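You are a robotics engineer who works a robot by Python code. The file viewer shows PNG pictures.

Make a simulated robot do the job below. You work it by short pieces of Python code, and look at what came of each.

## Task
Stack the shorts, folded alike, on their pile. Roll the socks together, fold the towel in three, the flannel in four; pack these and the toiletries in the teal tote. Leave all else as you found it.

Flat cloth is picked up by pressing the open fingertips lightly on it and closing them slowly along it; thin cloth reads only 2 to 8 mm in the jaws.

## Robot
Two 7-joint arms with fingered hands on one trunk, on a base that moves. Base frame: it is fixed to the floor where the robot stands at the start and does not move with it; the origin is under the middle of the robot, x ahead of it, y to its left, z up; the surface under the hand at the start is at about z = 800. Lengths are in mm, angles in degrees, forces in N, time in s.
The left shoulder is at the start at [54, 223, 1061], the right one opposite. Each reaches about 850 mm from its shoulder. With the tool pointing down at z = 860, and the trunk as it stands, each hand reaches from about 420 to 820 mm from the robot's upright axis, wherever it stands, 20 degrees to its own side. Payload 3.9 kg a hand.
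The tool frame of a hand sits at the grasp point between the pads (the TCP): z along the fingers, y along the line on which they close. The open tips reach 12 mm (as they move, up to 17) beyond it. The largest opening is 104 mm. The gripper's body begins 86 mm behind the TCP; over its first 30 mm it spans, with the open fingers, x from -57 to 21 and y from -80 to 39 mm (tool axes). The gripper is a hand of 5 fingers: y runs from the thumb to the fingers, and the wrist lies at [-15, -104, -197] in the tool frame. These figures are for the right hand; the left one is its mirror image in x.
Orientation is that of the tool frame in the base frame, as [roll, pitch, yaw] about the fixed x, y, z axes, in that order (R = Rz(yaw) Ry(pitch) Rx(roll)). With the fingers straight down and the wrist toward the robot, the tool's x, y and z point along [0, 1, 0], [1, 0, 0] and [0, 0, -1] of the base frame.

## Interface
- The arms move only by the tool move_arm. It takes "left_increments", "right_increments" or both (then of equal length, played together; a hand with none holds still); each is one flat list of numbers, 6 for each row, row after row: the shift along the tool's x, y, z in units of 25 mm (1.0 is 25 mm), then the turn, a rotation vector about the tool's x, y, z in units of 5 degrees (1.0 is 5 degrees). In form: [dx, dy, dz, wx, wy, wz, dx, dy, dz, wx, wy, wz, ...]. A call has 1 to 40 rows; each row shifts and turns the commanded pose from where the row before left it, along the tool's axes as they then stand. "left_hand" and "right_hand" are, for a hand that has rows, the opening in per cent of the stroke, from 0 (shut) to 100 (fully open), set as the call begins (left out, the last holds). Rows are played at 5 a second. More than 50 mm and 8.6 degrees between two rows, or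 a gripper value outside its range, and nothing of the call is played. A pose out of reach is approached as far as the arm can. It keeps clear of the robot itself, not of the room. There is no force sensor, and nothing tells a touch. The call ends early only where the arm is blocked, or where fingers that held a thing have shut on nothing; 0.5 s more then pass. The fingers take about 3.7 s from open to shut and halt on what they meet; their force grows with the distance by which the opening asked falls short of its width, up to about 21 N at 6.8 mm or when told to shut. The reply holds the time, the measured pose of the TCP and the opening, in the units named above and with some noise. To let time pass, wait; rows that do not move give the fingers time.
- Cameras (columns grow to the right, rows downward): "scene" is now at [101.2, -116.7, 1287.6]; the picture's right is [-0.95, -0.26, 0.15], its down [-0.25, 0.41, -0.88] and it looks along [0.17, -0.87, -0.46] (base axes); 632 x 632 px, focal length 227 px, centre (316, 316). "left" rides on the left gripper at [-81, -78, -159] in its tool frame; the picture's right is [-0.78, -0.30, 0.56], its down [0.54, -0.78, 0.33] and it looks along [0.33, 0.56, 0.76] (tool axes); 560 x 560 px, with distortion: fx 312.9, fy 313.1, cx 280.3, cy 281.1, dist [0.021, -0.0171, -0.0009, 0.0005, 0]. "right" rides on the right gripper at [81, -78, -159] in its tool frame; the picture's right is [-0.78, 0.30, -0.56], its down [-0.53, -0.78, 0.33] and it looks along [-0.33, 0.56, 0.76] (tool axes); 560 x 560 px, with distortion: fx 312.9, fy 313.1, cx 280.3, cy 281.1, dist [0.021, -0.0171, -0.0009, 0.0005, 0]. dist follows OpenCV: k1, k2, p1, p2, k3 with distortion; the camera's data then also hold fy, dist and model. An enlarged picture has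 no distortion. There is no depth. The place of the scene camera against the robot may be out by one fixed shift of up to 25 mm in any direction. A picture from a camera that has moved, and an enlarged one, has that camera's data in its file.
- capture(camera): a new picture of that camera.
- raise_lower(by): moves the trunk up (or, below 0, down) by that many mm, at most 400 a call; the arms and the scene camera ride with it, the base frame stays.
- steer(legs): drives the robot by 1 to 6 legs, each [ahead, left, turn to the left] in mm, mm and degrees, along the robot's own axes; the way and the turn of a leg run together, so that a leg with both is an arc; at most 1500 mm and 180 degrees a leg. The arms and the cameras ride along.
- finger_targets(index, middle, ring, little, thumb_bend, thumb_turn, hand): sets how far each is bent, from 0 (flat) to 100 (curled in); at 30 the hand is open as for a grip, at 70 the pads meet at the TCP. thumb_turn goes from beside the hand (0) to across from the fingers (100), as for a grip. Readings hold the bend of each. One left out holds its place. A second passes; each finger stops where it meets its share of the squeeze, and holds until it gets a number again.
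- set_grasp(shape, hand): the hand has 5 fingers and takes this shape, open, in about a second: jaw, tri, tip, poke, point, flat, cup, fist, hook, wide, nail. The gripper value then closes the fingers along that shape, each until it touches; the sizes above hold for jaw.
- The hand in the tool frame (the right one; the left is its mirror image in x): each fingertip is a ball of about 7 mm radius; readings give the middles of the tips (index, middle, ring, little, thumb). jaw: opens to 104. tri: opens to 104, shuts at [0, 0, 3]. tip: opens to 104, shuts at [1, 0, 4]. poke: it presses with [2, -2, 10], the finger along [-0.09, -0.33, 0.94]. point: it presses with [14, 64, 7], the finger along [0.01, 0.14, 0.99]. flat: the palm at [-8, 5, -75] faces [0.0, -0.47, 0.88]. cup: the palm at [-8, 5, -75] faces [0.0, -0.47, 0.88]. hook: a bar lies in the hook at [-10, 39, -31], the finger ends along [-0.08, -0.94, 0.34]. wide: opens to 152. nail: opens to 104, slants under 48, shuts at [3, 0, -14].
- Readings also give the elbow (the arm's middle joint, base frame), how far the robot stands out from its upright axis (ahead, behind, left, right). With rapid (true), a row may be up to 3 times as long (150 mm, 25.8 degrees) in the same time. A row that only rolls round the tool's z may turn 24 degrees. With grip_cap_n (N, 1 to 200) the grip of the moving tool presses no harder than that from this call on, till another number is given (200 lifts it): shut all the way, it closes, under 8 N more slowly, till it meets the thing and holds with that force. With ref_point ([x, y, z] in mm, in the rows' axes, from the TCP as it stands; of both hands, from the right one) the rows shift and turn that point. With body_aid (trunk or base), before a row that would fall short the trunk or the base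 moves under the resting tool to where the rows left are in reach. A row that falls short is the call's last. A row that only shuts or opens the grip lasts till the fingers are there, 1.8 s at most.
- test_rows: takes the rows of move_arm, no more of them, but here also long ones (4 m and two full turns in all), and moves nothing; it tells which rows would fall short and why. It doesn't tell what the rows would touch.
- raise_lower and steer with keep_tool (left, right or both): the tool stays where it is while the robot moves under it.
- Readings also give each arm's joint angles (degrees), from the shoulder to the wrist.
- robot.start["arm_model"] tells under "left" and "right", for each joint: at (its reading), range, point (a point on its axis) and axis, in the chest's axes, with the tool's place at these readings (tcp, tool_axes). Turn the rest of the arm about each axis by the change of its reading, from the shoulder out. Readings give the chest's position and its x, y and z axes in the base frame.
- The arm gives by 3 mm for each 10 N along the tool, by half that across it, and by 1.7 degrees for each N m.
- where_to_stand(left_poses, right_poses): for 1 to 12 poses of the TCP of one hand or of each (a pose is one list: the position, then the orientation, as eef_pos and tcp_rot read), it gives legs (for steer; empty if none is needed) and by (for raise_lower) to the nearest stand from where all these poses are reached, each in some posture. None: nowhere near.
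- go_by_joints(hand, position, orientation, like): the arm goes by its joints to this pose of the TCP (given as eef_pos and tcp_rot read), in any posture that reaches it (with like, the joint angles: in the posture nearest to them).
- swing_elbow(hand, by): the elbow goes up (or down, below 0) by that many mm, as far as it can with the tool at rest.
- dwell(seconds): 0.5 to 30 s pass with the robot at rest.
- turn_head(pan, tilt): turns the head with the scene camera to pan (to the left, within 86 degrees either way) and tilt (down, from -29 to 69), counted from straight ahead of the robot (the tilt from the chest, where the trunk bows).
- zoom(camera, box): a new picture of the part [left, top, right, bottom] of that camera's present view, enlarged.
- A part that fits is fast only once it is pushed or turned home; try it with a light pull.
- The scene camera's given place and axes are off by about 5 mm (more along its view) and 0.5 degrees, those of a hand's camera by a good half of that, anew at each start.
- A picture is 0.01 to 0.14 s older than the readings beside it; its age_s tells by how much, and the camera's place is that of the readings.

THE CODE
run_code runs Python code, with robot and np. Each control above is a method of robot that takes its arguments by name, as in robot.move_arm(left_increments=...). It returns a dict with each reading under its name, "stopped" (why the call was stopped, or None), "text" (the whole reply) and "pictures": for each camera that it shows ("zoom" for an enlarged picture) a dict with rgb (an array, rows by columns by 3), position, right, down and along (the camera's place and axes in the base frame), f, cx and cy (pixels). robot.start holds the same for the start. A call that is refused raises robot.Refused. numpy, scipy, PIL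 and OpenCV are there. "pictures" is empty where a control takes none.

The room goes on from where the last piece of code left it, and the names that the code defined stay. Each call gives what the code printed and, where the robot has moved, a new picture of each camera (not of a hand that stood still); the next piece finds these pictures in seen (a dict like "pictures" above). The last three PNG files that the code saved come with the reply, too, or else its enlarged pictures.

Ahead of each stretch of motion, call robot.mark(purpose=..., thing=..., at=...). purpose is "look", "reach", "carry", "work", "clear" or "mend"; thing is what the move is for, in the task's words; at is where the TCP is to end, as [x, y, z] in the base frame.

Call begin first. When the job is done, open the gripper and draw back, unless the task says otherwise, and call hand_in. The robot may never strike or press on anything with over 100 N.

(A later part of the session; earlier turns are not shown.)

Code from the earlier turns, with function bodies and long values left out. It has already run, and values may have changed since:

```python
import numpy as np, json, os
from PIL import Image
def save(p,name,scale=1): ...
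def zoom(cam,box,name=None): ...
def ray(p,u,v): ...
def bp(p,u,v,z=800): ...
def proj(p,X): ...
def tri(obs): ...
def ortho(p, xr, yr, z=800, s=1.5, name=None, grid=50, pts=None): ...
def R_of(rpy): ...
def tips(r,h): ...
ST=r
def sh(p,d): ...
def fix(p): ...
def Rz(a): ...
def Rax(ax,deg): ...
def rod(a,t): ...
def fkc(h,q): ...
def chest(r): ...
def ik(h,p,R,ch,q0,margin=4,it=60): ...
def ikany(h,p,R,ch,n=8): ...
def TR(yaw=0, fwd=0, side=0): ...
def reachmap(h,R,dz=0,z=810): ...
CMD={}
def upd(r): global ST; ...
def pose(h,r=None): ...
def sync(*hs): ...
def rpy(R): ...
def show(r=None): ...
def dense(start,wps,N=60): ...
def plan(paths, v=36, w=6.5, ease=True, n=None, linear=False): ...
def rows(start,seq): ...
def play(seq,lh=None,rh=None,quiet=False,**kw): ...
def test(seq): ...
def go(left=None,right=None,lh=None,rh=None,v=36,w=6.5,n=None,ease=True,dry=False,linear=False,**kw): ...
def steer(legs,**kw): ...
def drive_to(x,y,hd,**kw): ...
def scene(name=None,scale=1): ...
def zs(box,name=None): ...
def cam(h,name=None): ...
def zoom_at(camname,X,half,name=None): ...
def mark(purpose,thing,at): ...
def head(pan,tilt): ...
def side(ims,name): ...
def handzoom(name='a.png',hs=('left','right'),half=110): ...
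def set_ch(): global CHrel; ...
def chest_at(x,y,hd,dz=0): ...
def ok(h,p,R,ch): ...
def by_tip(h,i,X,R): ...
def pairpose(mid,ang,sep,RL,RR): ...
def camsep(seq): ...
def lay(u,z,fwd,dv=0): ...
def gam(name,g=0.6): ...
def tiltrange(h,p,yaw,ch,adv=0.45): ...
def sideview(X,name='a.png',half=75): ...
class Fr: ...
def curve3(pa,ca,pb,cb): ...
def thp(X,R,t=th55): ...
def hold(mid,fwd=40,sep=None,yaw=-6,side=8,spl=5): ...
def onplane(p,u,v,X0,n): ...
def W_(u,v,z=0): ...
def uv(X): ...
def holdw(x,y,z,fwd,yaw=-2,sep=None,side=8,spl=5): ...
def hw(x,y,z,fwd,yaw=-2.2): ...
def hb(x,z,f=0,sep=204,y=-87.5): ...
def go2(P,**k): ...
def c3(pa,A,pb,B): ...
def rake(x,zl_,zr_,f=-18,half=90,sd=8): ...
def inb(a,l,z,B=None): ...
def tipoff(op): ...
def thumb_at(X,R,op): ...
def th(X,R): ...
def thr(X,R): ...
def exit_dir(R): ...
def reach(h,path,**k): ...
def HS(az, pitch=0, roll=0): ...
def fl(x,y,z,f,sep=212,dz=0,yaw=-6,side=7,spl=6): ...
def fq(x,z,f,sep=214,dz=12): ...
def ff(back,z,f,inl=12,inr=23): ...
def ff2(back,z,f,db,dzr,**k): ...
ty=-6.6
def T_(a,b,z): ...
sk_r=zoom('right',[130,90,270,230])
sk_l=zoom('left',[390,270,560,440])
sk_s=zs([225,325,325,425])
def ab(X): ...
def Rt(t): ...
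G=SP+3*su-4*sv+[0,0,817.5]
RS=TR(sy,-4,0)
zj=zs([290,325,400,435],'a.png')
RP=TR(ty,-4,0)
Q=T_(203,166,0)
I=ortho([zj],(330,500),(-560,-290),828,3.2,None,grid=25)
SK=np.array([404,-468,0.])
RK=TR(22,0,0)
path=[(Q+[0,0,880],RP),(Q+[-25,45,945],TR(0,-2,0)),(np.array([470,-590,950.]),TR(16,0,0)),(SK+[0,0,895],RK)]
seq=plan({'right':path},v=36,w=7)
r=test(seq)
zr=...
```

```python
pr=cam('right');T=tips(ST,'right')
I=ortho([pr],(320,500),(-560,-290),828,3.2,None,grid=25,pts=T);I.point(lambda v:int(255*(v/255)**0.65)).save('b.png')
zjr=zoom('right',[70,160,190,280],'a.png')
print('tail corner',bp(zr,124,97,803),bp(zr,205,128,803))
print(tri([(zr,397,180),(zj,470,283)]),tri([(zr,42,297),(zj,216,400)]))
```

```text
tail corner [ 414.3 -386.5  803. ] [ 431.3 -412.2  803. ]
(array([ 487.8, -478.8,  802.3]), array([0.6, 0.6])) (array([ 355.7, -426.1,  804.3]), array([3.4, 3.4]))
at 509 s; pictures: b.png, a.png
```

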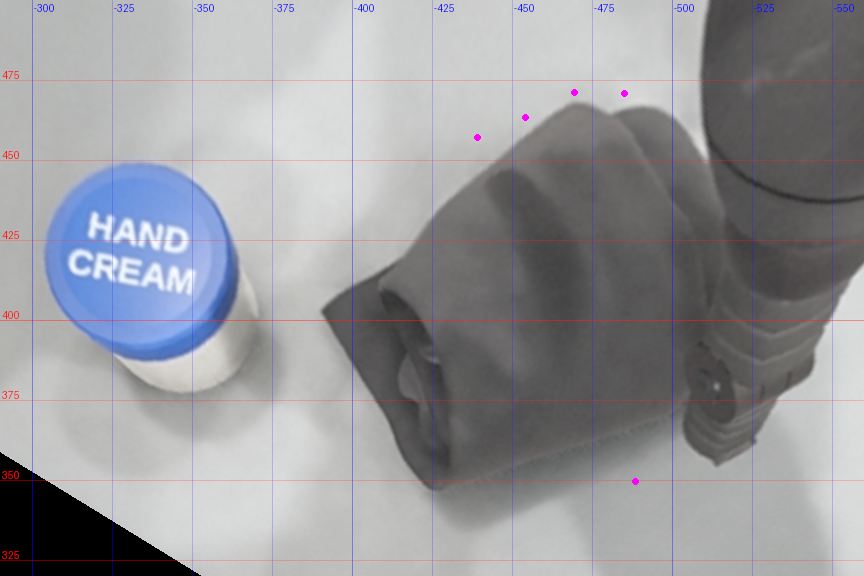

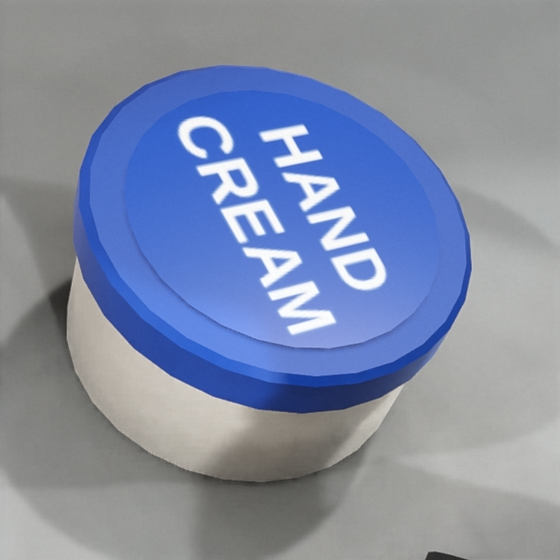

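```python
JL=tri([(zjr,274,218),(zj,170,170),(sk_l,138,283)]);print('jar',JL,bp(zjr,274,218,846))
SK=np.array([407,-463,0.]);RK=TR(25,0,0)
go(right=[(SK+[0,0,860],RK),(SK+[0,0,813],RK)],v=20)
mark('carry','socks',SK+[0,0,900])
go(right=[(SK+[0,0,813],RK)],rh=30,n=10)
print(ST['right_fingertips'])
z2=zs([300,325,410,435]);Image.fromarray(z2['rgb'].astype(np.uint8)).point(lambda v:int(255*(v/255)**0.6)).save('c.png')
zr=zoom_at('right',SK+[0,0,830],140);Image.fromarray(zr['rgb'].astype(np.uint8)).point(lambda v:int(255*(v/255)**0.6)).save('a.png')
```

```text
jar (array([ 414. , -341.4,  842.2]), array([5.2, 6. , 1.1])) [ 409.2 -338.4  846. ]
t 510.4 stopped: None base [40.7, -681.6, 42.9]
  left [229.4, -136.4, 1008.5] [-179.8, 4.1, 132.9] open 42.7 err [ 0.   2.4 -1.4] q [122, 61, -121, 111, 73, -55, 58]
  right [407.6, -461.2, 813.4] [-179.8, -0.1, 115.0] open 98.7 err [0.6 1.8 0.4] q [69, 30, -96, 117, 29, -95, 107]
t 513.9 stopped: None base [40.7, -681.6, 42.9]
  left [229.3, -136.5, 1008.6] [-179.9, 4.1, 132.9] open 42.7 err [-0.1  2.3 -1.3] q [122, 61, -121, 111, 73, -55, 58]
  right [407.6, -461.7, 813.2] [-179.8, 0.0, 114.9] open 21.0 err [0.6 1.3 0.2] q [69, 30, -96, 117, 29, -95, 107]
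[[5.8, 17.0, 4.0], [-10.3, 17.9, 4.1], [-27.5, 13.4, 0.1], [-43.3, 15.2, -11.6], [-0.1, -17.7, 3.3]]
at 515 s; pictures: scene, right, c.png, a.png
```

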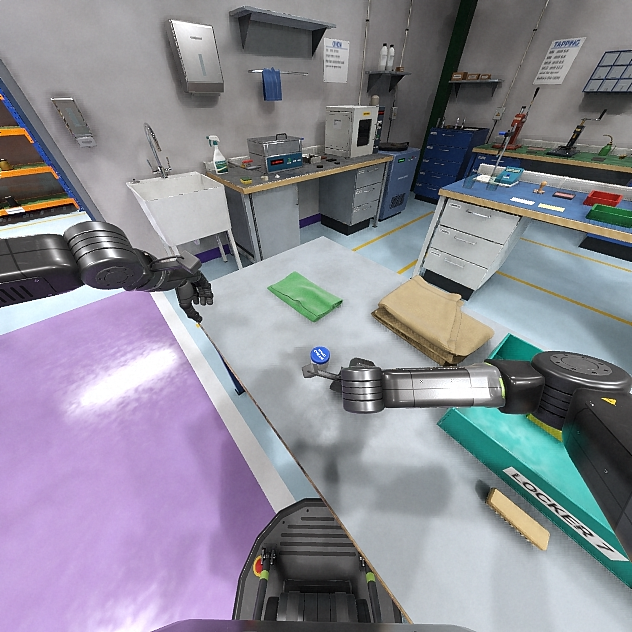

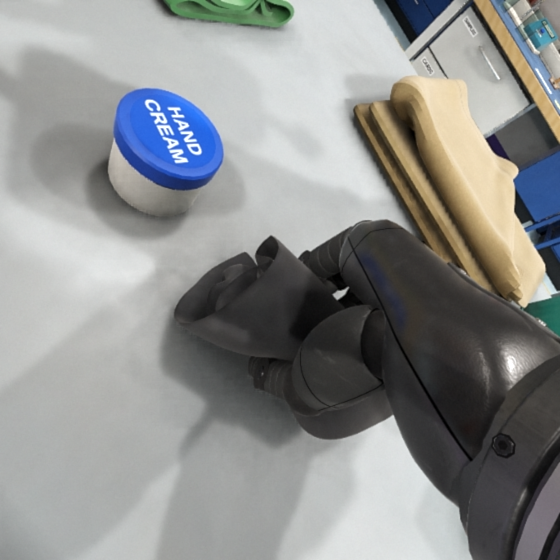

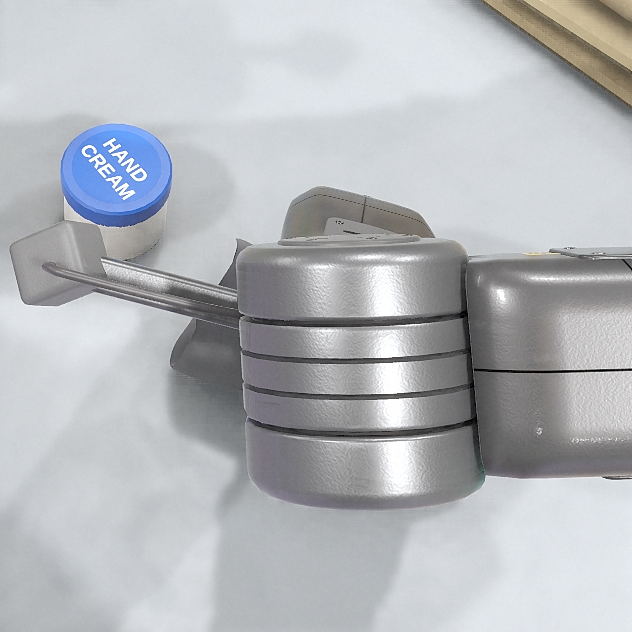

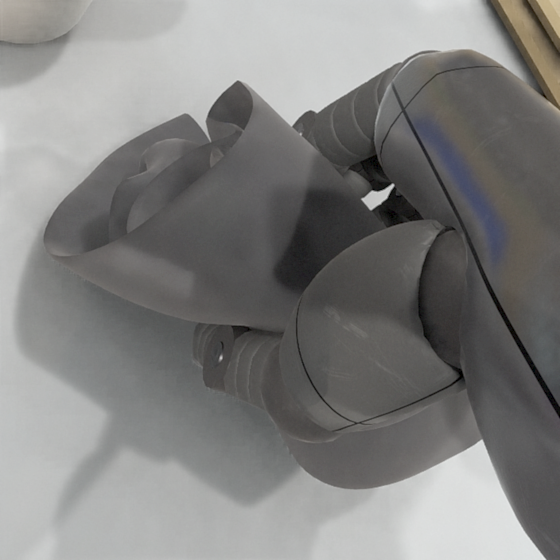

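```python
path=[(SK+[0,0,860],RK),(np.array([470,-560,965.]),TR(30,0,0))]
mark('carry','socks',T_(243,66,820))
go(right=path,v=22)
z2=zoom_at('scene',[470,-560,950],55);Image.fromarray(z2['rgb'].astype(np.uint8)).point(lambda v:int(255*(v/255)**0.6)).save('c.png')
zr=zoom('right',[140,190,420,470]);Image.fromarray(zr['rgb'].astype(np.uint8)).point(lambda v:int(255*(v/255)**0.6)).save('a.png')
pl=cam('left','b.png')
```

```text
t 517.6 stopped: None base [40.7, -681.6, 42.9]
  left [229.5, -137.0, 1008.8] [-179.9, 4.1, 132.9] open 42.7 err [ 0.1  1.8 -1.1] q [122, 61, -121, 111, 73, -54, 58]
  right [470.4, -558.9, 965.5] [-179.9, 0.0, 119.9] open 21.0 err [0.4 1.1 0.5] q [83, 56, -81, 136, 50, -95, 89]
at 518 s; pictures: scene, right, c.png, a.png, b.png
```

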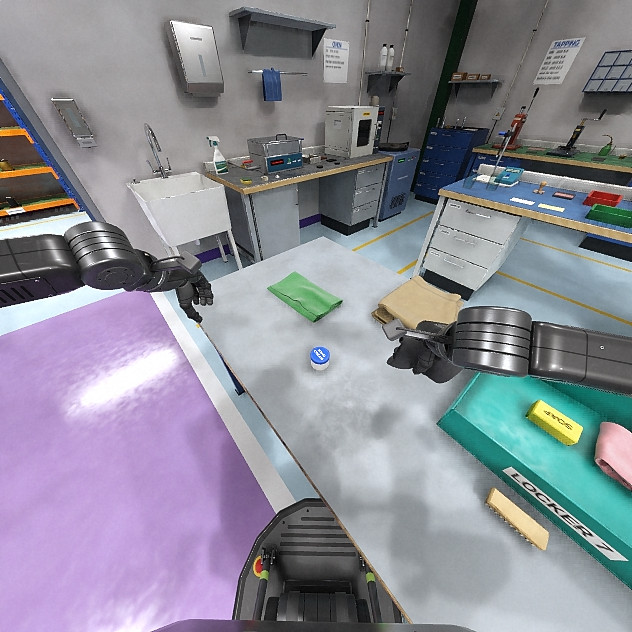

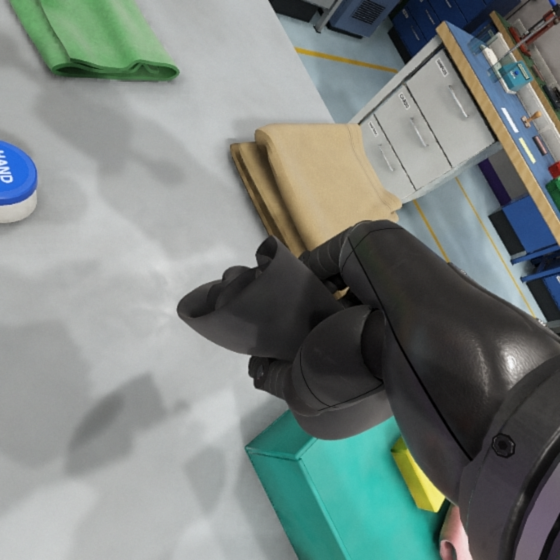

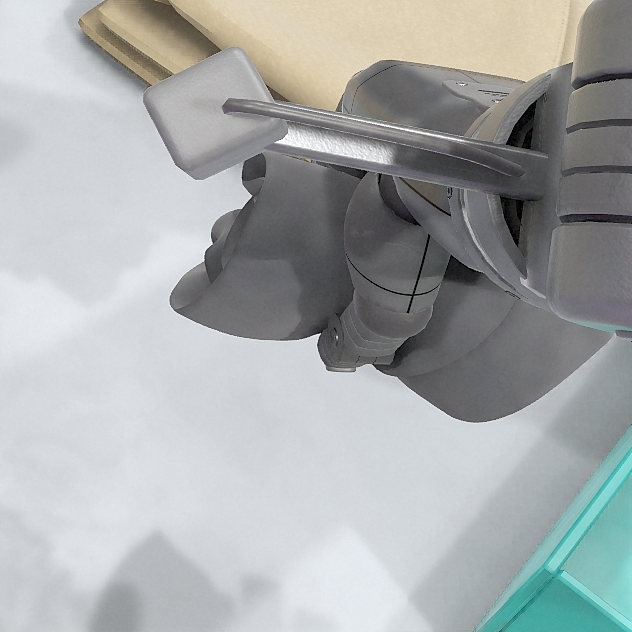

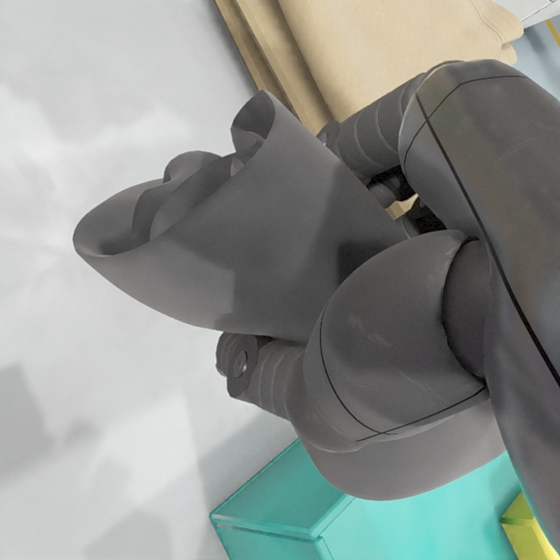

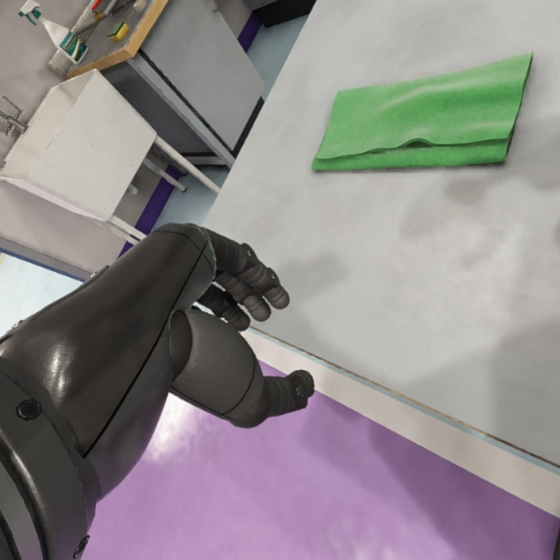

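```python
RQ=TR(83.4,0,0)
path=[(np.array([620,-690,975.]),TR(60,0,0)),(T_(243,62,925),RQ),(T_(243,62,858),RQ),(T_(243,76,819),RQ)]
seq=plan({'right':path},v=26,w=7);r=test(seq)
if 'every row' in r['text']:
    play(seq)
    mark('clear','socks',T_(243,76,930))
    go(right=[(T_(243,76,819.5),RQ)],rh=84,n=9)
    zr=zoom_at('right',T_(243,76,830),150);Image.fromarray(zr['rgb'].astype(np.uint8)).point(lambda v:int(255*(v/255)**0.6)).save('a.png')
    z2=zoom_at('scene',T_(243,76,830),50);Image.fromarray(z2['rgb'].astype(np.uint8)).point(lambda v:int(255*(v/255)**0.6)).save('c.png')
```

```text
TEST 19 every row is in reach
right fingertips at the last pose, as now bent (base frame): [[710.0, -754.0, 815.0], [727.0, -756.0, 815.0], [744.0, -762.0, 819.0], [759.0, -762.0, 831.0], [712.0, -790.0, 816.0]]
t 522.6 stopped: None base [40.7, -681.6, 42.9]
  left [230.2, -138.2, 1009.3] [-179.9, 4.0, 132.9] open 42.7 err [ 0.8  0.6 -0.6] q [122, 61, -121, 111, 73, -54, 58]
  right [714.6, -771.7, 820.0] [179.9, 0.0, 173.3] open 20.6 err [0.4 1.7 1. ] q [66, 80, -87, 73, 131, -47, -71]
t 525.1 stopped: None base [40.7, -681.6, 42.9]
  left [230.2, -138.2, 1009.3] [-179.9, 4.0, 132.9] open 42.7 err [ 0.8  0.6 -0.6] q [122, 61, -121, 111, 73, -54, 58]
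  right [713.9, -772.1, 819.8] [179.9, 0.0, 173.3] open 87.5 err [-0.3  1.3  0.3] q [66, 80, -87, 73, 131, -47, -71]
at 527 s; pictures: scene, right, a.png, c.png
```

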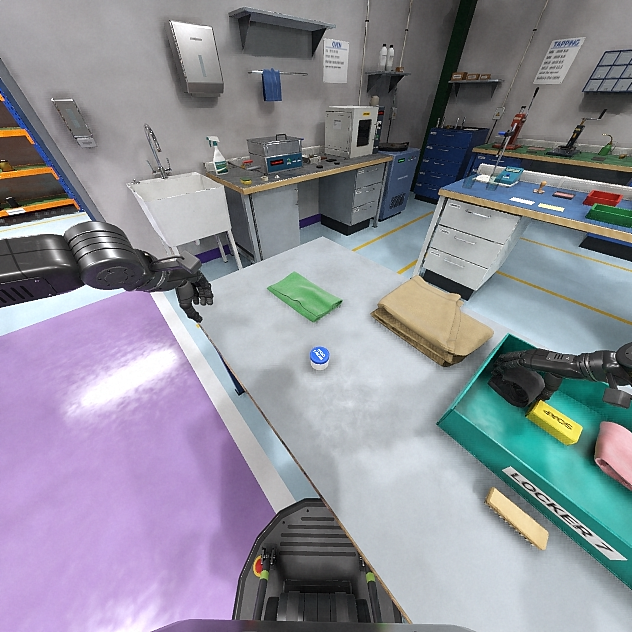

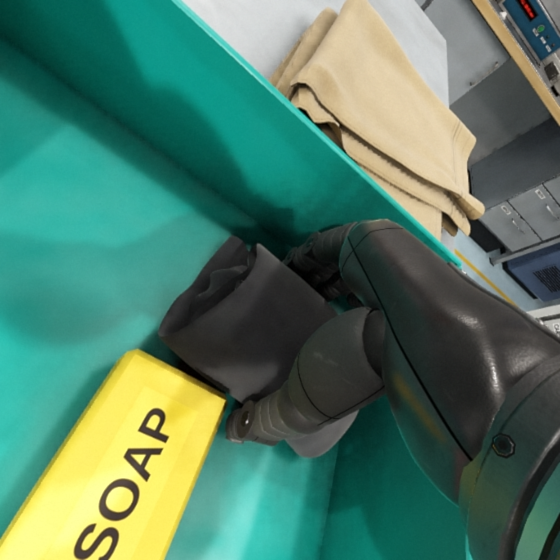

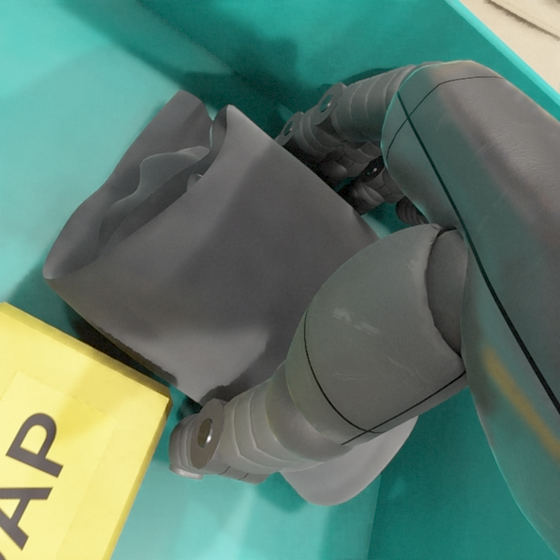

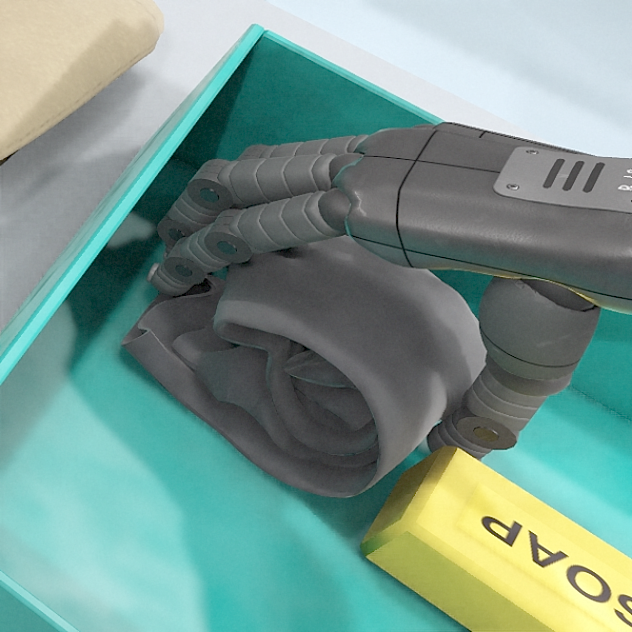

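```python
JR=np.array([411,-340,0.]);RJ=TR(40,0,0)
path=[(T_(243,78,870),RQ),(T_(235,70,935),TR(80,0,0)),(np.array([540,-540,960.]),TR(55,0,0)),(JR+[0,0,895],RJ)]
seq=plan({'right':path},v=34,w=7);r=test(seq)
print(reach('right',path+[(JR+[0,0,824],RJ)]))
if 'every row' in r['text']:
    play({'right':seq['right'][:5]},quiet=True)
    mark('reach','hand cream',JR+[0,0,826])
    play({'right':seq['right'][5:]},rh=76)
    zr=zoom_at('right',JR+[0,0,835],90,'a.png')
    z2=zoom_at('scene',T_(243,76,830),50);Image.fromarray(z2['rgb'].astype(np.uint8)).point(lambda v:int(255*(v/255)**0.6)).save('c.png')
```

```text
TEST 21 every row is in reach
right fingertips at the last pose, as now bent (base frame): [[447.0, -301.0, 891.0], [458.0, -314.0, 891.0], [468.0, -326.0, 894.0], [478.0, -338.0, 911.0], [372.0, -372.0, 892.0]]
(21, 'every row is in reach')
t 532.8 stopped: None base [40.7, -681.6, 42.9]
  left [229.3, -136.5, 1008.6] [-179.9, 4.1, 132.9] open 42.7 err [-0.1  2.3 -1.3] q [122, 61, -121, 111, 73, -55, 59]
  right [411.9, -338.0, 895.1] [-179.9, 0.0, 129.7] open 78.0 err [0.9 2.  0.1] q [79, 18, -88, 99, 40, -86, 85]
at 533 s; pictures: scene, right, a.png, c.png
```

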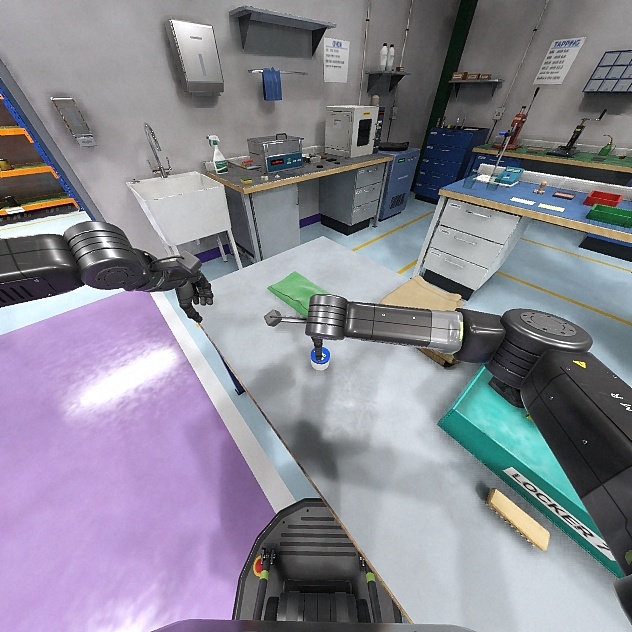

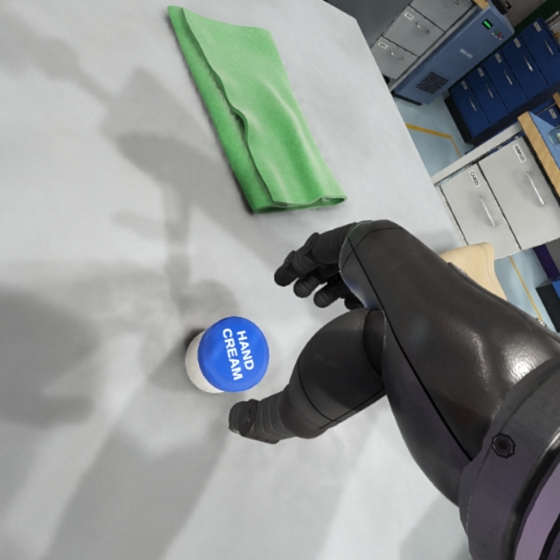

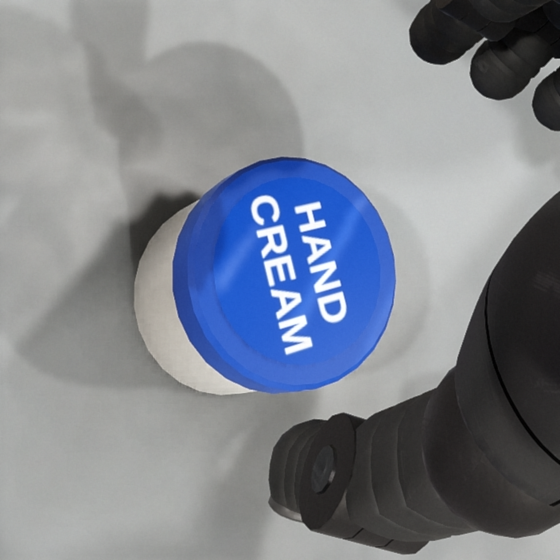

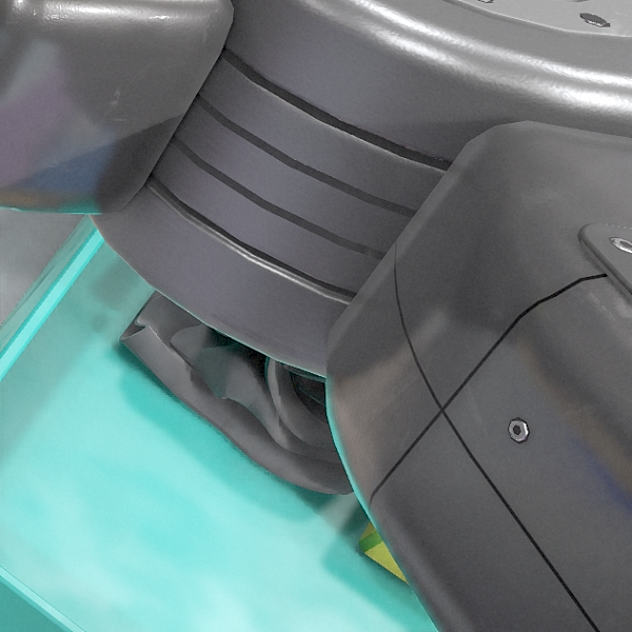

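```python
JL,e=tri([(zjr,274,218),(zr,292,273)]);print(JL,e,bp(zr,292,273,846))
JR=np.array([*bp(zr,292,273,846)[:2],0]);xj=RJ[:,0]
Gj=JR+2.5*xj+[-0.5,-1.5,824]
RJ2=TR(0,0,0);Qj=T_(105,38,0)
carry=[(Gj+[5,-8,70],RJ),(np.array([500,-560,950.]),TR(20,0,0)),(Qj+[-5,15,945],RJ2),(Qj+[0,0,900],RJ2),(Qj+[0,0,834],RJ2)]
print(reach('right',[(Gj,RJ)]+carry))
go(right=[(Gj,RJ)],v=20)
mark('carry','hand cream',Qj+[0,0,829])
go(right=[(Gj,RJ)],rh=0,n=3)
print(ST['right_fingertips'])
zr=zoom_at('right',JR+[0,0,835],110,'a.png')
```

```text
[ 408.8 -338.6  846.4] [0.2 0.2] [ 408.9 -338.7  846. ]
(19, 'every row is in reach')
t 534.4 stopped: None base [40.7, -681.6, 42.9]
  left [229.3, -136.5, 1008.8] [-179.9, 4.1, 132.9] open 42.7 err [-0.1  2.3 -1.1] q [123, 61, -121, 111, 73, -55, 58]
  right [407.6, -336.4, 823.5] [-179.9, 0.0, 129.8] open 78.0 err [ 0.8  1.8 -0.5] q [73, 16, -93, 94, 34, -80, 88]
t 536.7 stopped: None base [40.7, -681.6, 42.9]
  left [229.3, -136.4, 1008.6] [-179.9, 4.1, 132.9] open 42.7 err [-0.1  2.4 -1.3] q [123, 61, -121, 111, 73, -55, 58]
  right [407.6, -336.5, 823.2] [-179.9, 0.0, 129.8] open 40.9 err [ 0.8  1.7 -0.8] q [73, 16, -93, 94, 33, -80, 88]
[[7.5, 27.8, 2.5], [-11.4, 30.4, 3.8], [-27.3, 22.9, -0.4], [-42.1, 25.4, -12.3], [0.4, -28.7, 2.7]]
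at 537 s; pictures: scene, right, a.png
```

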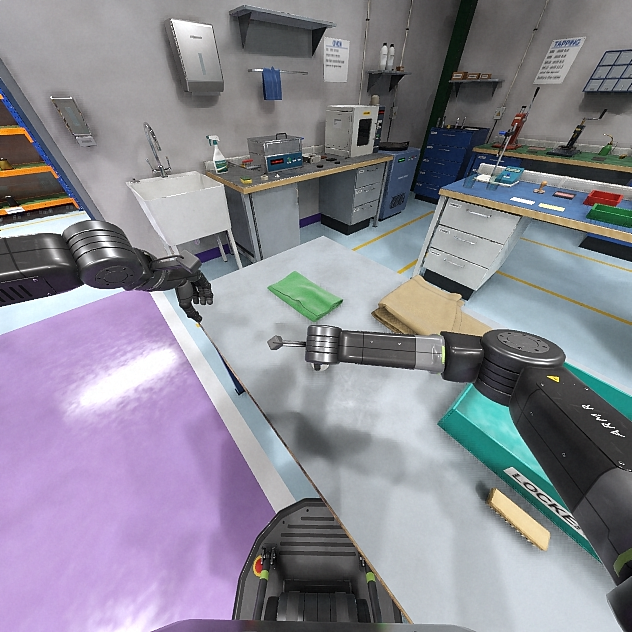

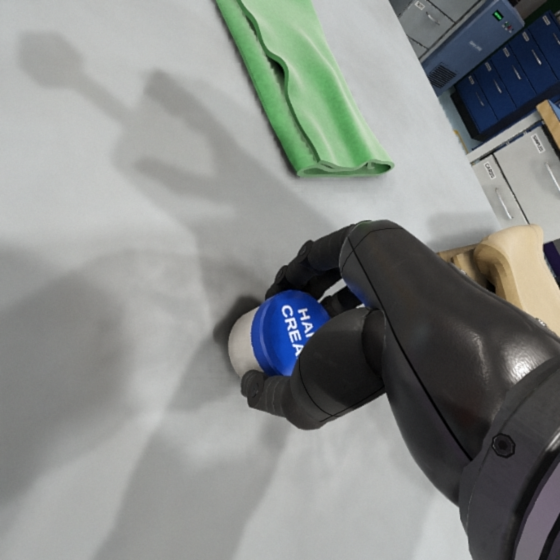

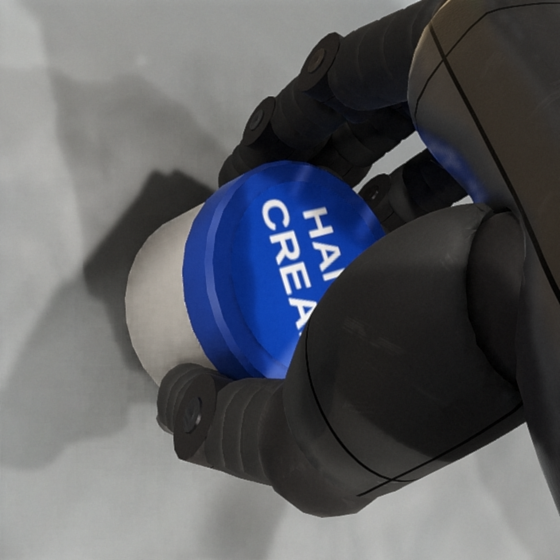

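```python
Qj=T_(105,40,0)
carry=[(Gj+[5,-8,70],RJ),(np.array([500,-560,950.]),TR(20,0,0)),(Qj+[-5,12,945],RJ2),(Qj+[0,0,900],RJ2),(Qj+[0,0,834],RJ2)]
go(right=carry,v=30,w=7)
go(right=[(Qj+[0,0,827],RJ2)],n=2)
zr=zoom_at('right',Qj+[0,0,835],130,'a.png')
```

```text
t 542.2 stopped: None base [40.7, -681.6, 42.9]
  left [229.8, -137.9, 1009.3] [-179.9, 4.0, 132.9] open 42.7 err [ 0.4  0.9 -0.6] q [122, 61, -121, 111, 73, -54, 58]
  right [582.2, -720.2, 834.1] [-179.8, 0.1, 90.1] open 39.9 err [1.  1.6 0.1] q [62, 80, -87, 127, 31, -77, 103]
t 542.8 stopped: None base [40.7, -681.6, 42.9]
  left [229.8, -137.9, 1009.2] [-179.9, 4.0, 132.9] open 42.7 err [ 0.4  0.9 -0.7] q [122, 61, -121, 111, 73, -54, 58]
  right [582.1, -720.2, 828.0] [-179.8, 0.1, 90.0] open 39.5 err [0.9 1.6 1. ] q [65, 80, -92, 127, 30, -76, 105]
at 543 s; pictures: scene, right, a.png
```

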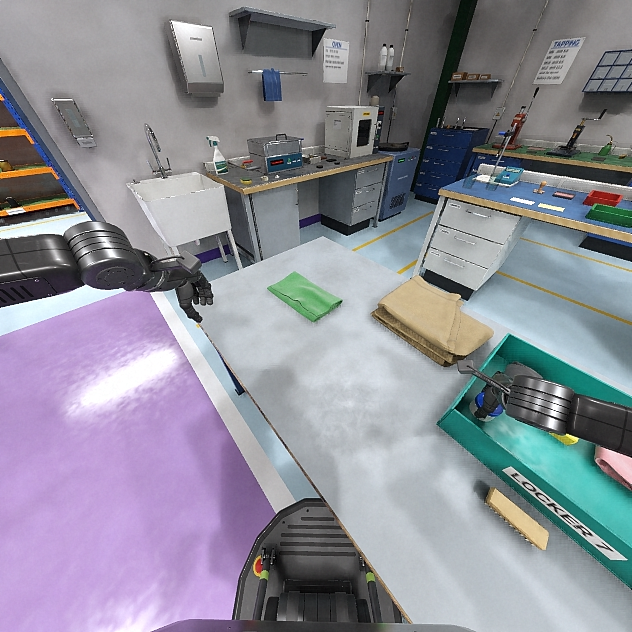

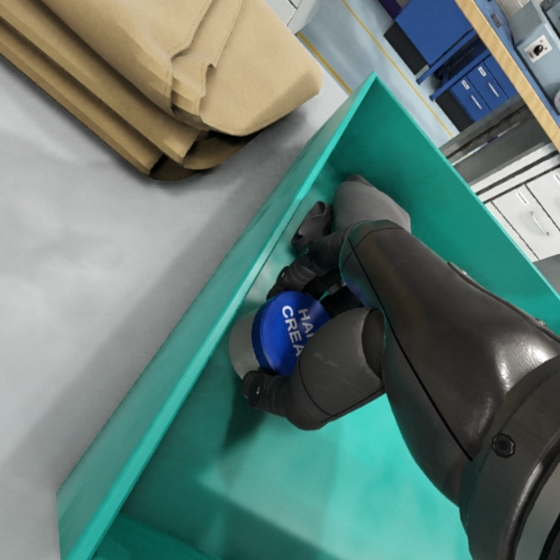

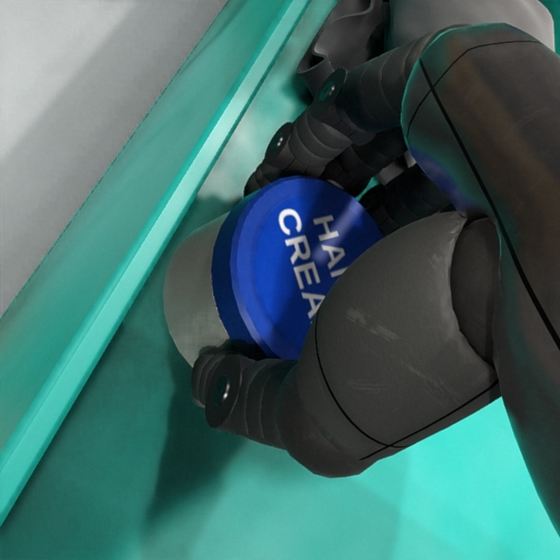

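```python
mark('clear','hand cream',Qj+[0,0,940])
go(right=[(Qj+[0,0,828],RJ2)],rh=68,n=3)
bx,by,bh=ST['robot x, y, heading']
pL,RL=CMD['left']
L=[(pL+[10,-8,-3],TR(bh-10,0,-3)),(pL+[40,-30,-10],TR(bh-35,0,-2)),(inb(520,115,965),TR(bh-90,0,0))]
Rr=[(Qj+[0,0,880],RJ2),(Qj+[-12,40,945],TR(22,0,0)),(inb(520,-115,965),TR(bh+90,0,0))]
seq=plan({'left':L,'right':Rr},v=36,w=7.5);r=test(seq);print(camsep(seq))
if 'every row' in r['text']:
    play({h:seq[h][:5] for h in seq},quiet=True)
    mark('reach','towel',[575,-200,965])
    play({h:seq[h][5:] for h in seq},lh=42,rh=42)
    zq=zoom_at('scene',T_(160,150,830),80,'b.png')
    drive_to(55,-87,0);sync()
    z=zs([235,290,395,450],'c.png')
```

```text
t 544.6 stopped: None base [40.7, -681.6, 42.9]
  left [229.7, -137.9, 1009.3] [-179.9, 4.0, 132.9] open 42.7 err [ 0.3  0.9 -0.6] q [122, 61, -121, 111, 73, -54, 58]
  right [581.9, -719.7, 828.3] [-179.8, 0.1, 90.1] open 71.4 err [0.7 2.1 0.3] q [65, 80, -92, 127, 30, -77, 105]
TEST 22 every row is in reach
left fingertips at the last pose, as now bent (base frame): [[359.0, -266.0, 961.0], [371.0, -254.0, 962.0], [383.0, -243.0, 965.0], [397.0, -235.0, 977.0], [324.0, -220.0, 962.0]]
right fingertips at the last pose, as now bent (base frame): [[468.0, -383.0, 961.0], [480.0, -372.0, 961.0], [492.0, -361.0, 965.0], [501.0, -348.0, 978.0], [530.0, -442.0, 962.0]]
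[518. 507. 499. 486. 474. 466. 459. 452. 447. 443. 439. 436. 432. 429.
 425. 421. 416. 410. 403. 396. 389. 386.]
t 551.6 stopped: None base [40.7, -681.6, 42.9]
  left [344.3, -241.0, 964.7] [-179.9, 0.0, 43.2] open 44.1 err [ 1.   2.4 -0.3] q [97, 38, -99, 79, 125, -62, -57]
  right [500.9, -409.5, 964.4] [-179.8, 0.1, -137.0] open 43.4 err [ 1.   2.4 -0.6] q [83, 36, -76, 79, 109, -72, -52]
t 555.5 stopped: None base [66.1, -86.3, -2.0]
  left [590.2, 15.9, 964.5] [-179.9, 0.0, -1.5] open 44.1 err [0. 0. 0.] q [97, 38, -99, 79, 125, -62, -57]
  right [582.3, -214.8, 964.4] [-179.7, 0.1, 178.3] open 43.4 err [0. 0. 0.] q [83, 36, -76, 79, 109, -72, -52]
at 555 s; pictures: scene, right, left, b.png, c.png
```

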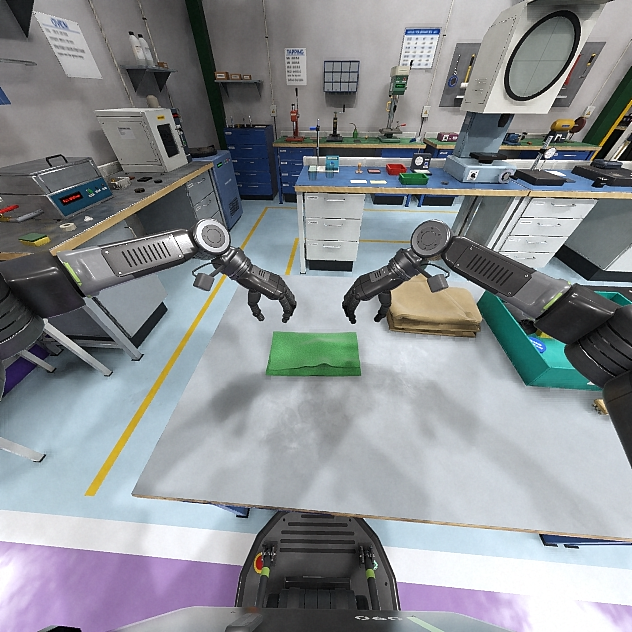

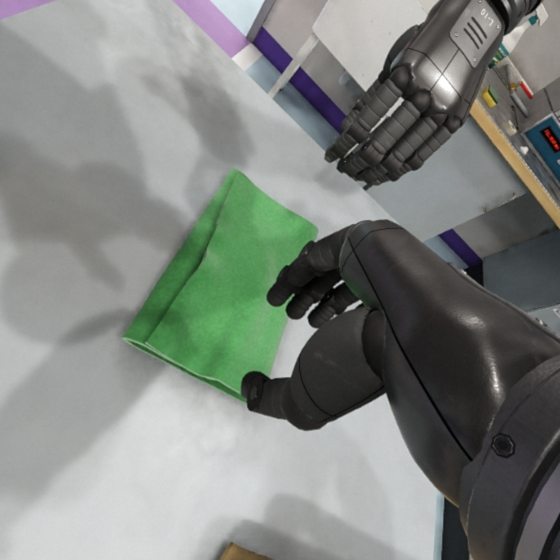

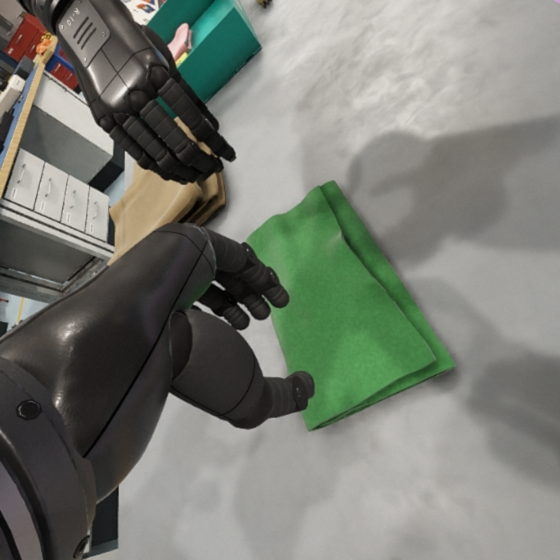

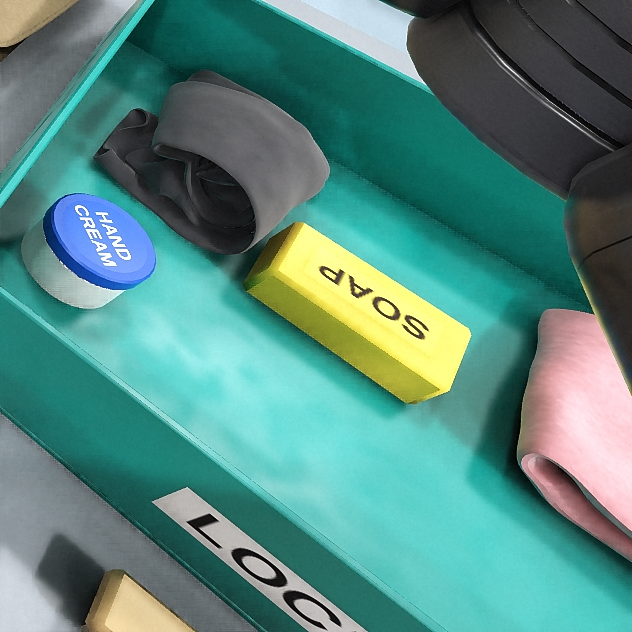

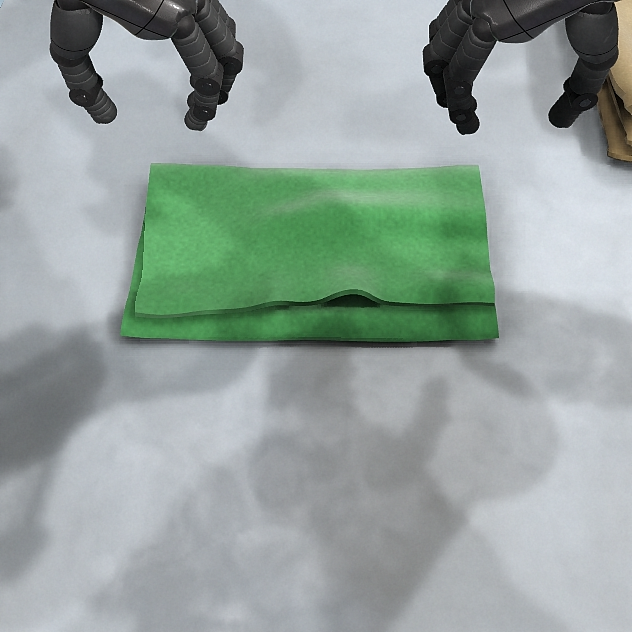

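```python
pl=cam('left');pr=cam('right')
print('NL',tri([(pl,455,368),(z,121,336),(pr,234,168)]))
print('NR',tri([(pr,123,338),(z,499,338),(pl,333,180)]))
print('FL',tri([(pl,307,430),(z,151,163)]),'FR',tri([(pl,246,237),(z,479,166)]))
print('flapL',tri([(pl,437,361),(z,135,314)]),'flapR',tri([(pr,147,343),(z,494,303)]))
ortho([z],(480,720),(-260,90),818,2.4,'b.png');
zl=zoom('left',[290,300,470,480],'a.png');zr=zoom('right',[100,280,280,460],'c.png')
```

```text
NL (array([522.3,  46.9, 812.2]), array([1.5, 1.2, 1.9]))
NR (array([ 514. , -216.4,  812.7]), array([1. , 2.5, 2.8]))
FL (array([674.1,  39.8, 820.4]), array([1., 1.])) FR (array([ 657.2, -222.5,  828.1]), array([1., 1.]))
flapL (array([532.7,  37.2, 822.3]), array([1.5, 1.5])) flapR (array([ 533. , -213.8,  822.6]), array([0.8, 0.8]))
at 555 s; pictures: b.png, a.png, c.png
```

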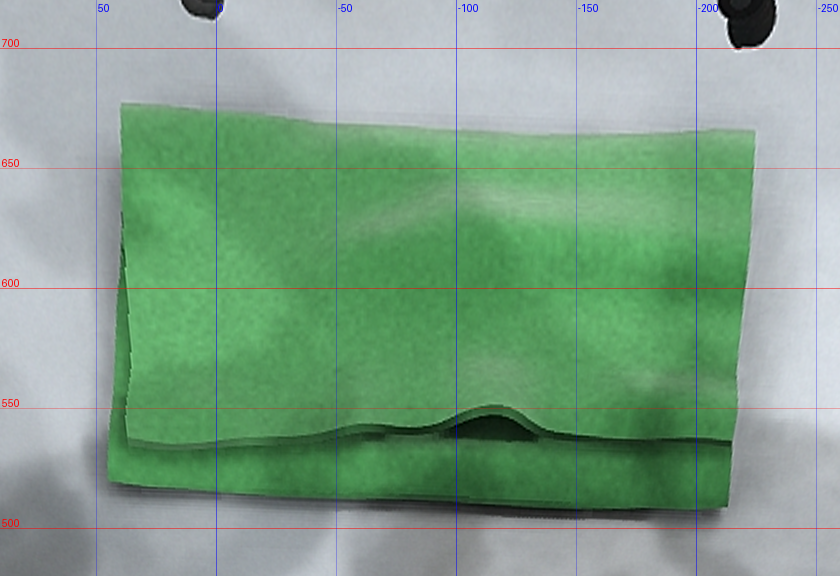

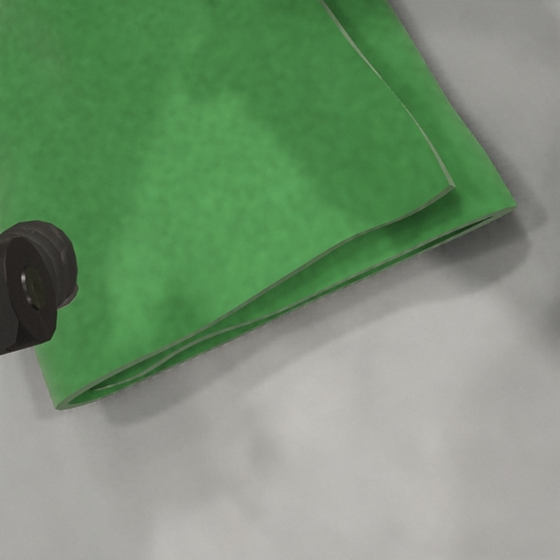

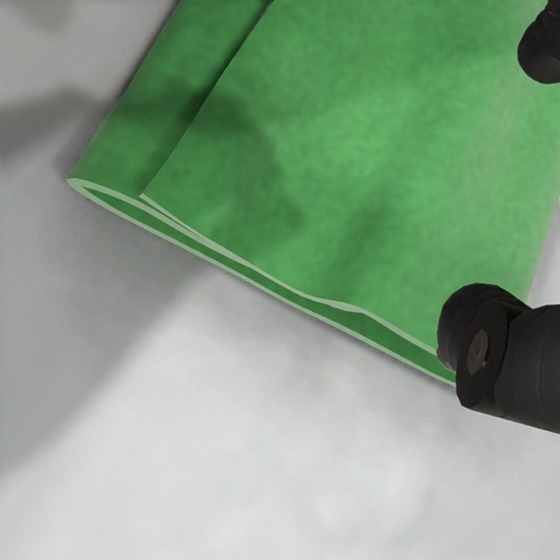

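```python
ya=-1.8;cT=np.array([584,-90.5,0.])
def tw(c,half,z,ya,t=1.0):
    v=Rz(ya)@np.array([0,1.,0])
    return (c+half*v+[0,0,z],TR(ya-90,t,0)),(c-half*v+[0,0,z],TR(ya+90,t,0))
mark('reach','towel',cT+[0,0,819])
go2([tw(cT,92,860,ya),tw(cT,89,819,ya)],v=24)
print(tips(ST,'left').round(),tips(ST,'right').round())
```

```text
t 557.5 stopped: None base [66.1, -86.2, -2.0]
  left [586.5, -1.7, 821.5] [179.0, 0.0, -1.9] open 44.4 err [-0.3 -0.2  2.5] q [81, 33, -100, 72, 122, -51, -67]
  right [580.8, -179.7, 820.9] [179.1, 0.1, 178.3] open 43.4 err [-0.4 -0.2  1.9] q [69, 29, -79, 71, 104, -60, -60]
[[579. -31. 818.]
 [596. -31. 819.]
 [613. -32. 822.]
 [628. -33. 834.]
 [587.  29. 818.]] [[ 576. -150.  817.]
 [ 592. -151.  818.]
 [ 609. -151.  821.]
 [ 624. -149.  834.]
 [ 580. -210.  818.]]
at 558 s; pictures: scene, right, left
```

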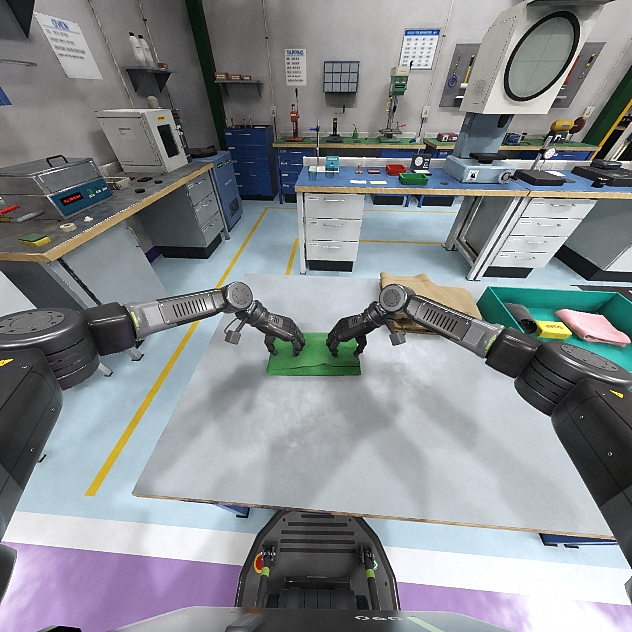

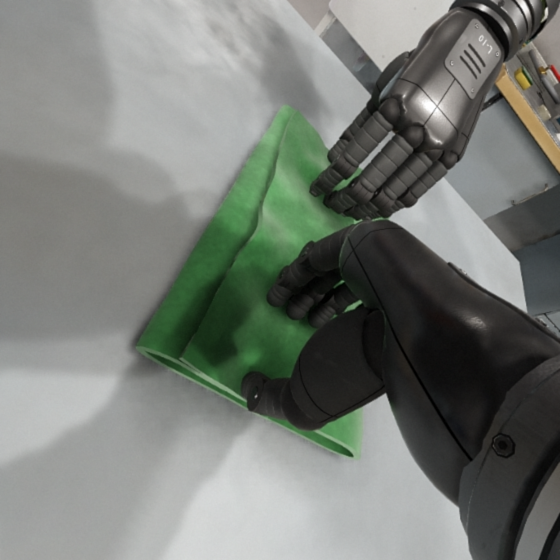

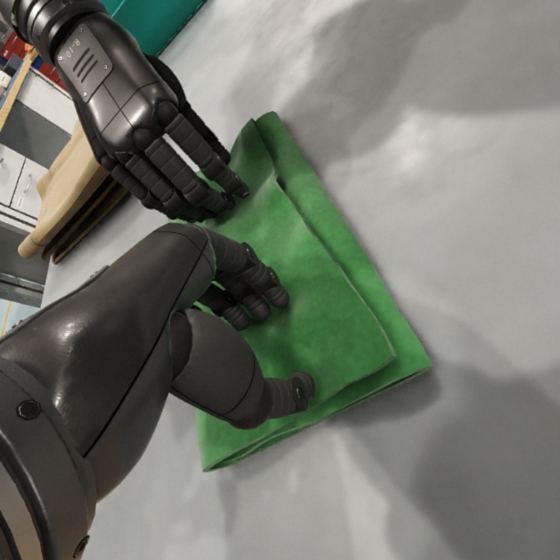

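```python
mark('carry','towel',cT+[0,0,870])
S=[tw(cT,89-20*min(1,(i+1)/8),819,ya) for i in range(11)]
play({'left':[s[0] for s in S],'right':[s[1] for s in S]},lh=0,rh=0)
zl=zoom('left',[160,200,460,500],'a.png');zr=zoom('right',[100,200,400,500],'b.png');z=zs([255,305,375,425],'c.png')
```

```text
t 560.3 stopped: None base [66.1, -86.2, -2.0]
  left [586.5, -23.2, 822.9] [179.0, -0.2, -2.0] open 1.4 err [ 0.3 -1.7  3.9] q [82, 30, -100, 72, 121, -50, -65]
  right [581.8, -160.1, 822.7] [179.1, 0.2, 178.3] open 0.0 err [-0.  -0.6  3.7] q [70, 27, -79, 71, 102, -60, -58]
at 561 s; pictures: scene, right, left, a.png, b.png, c.png
```

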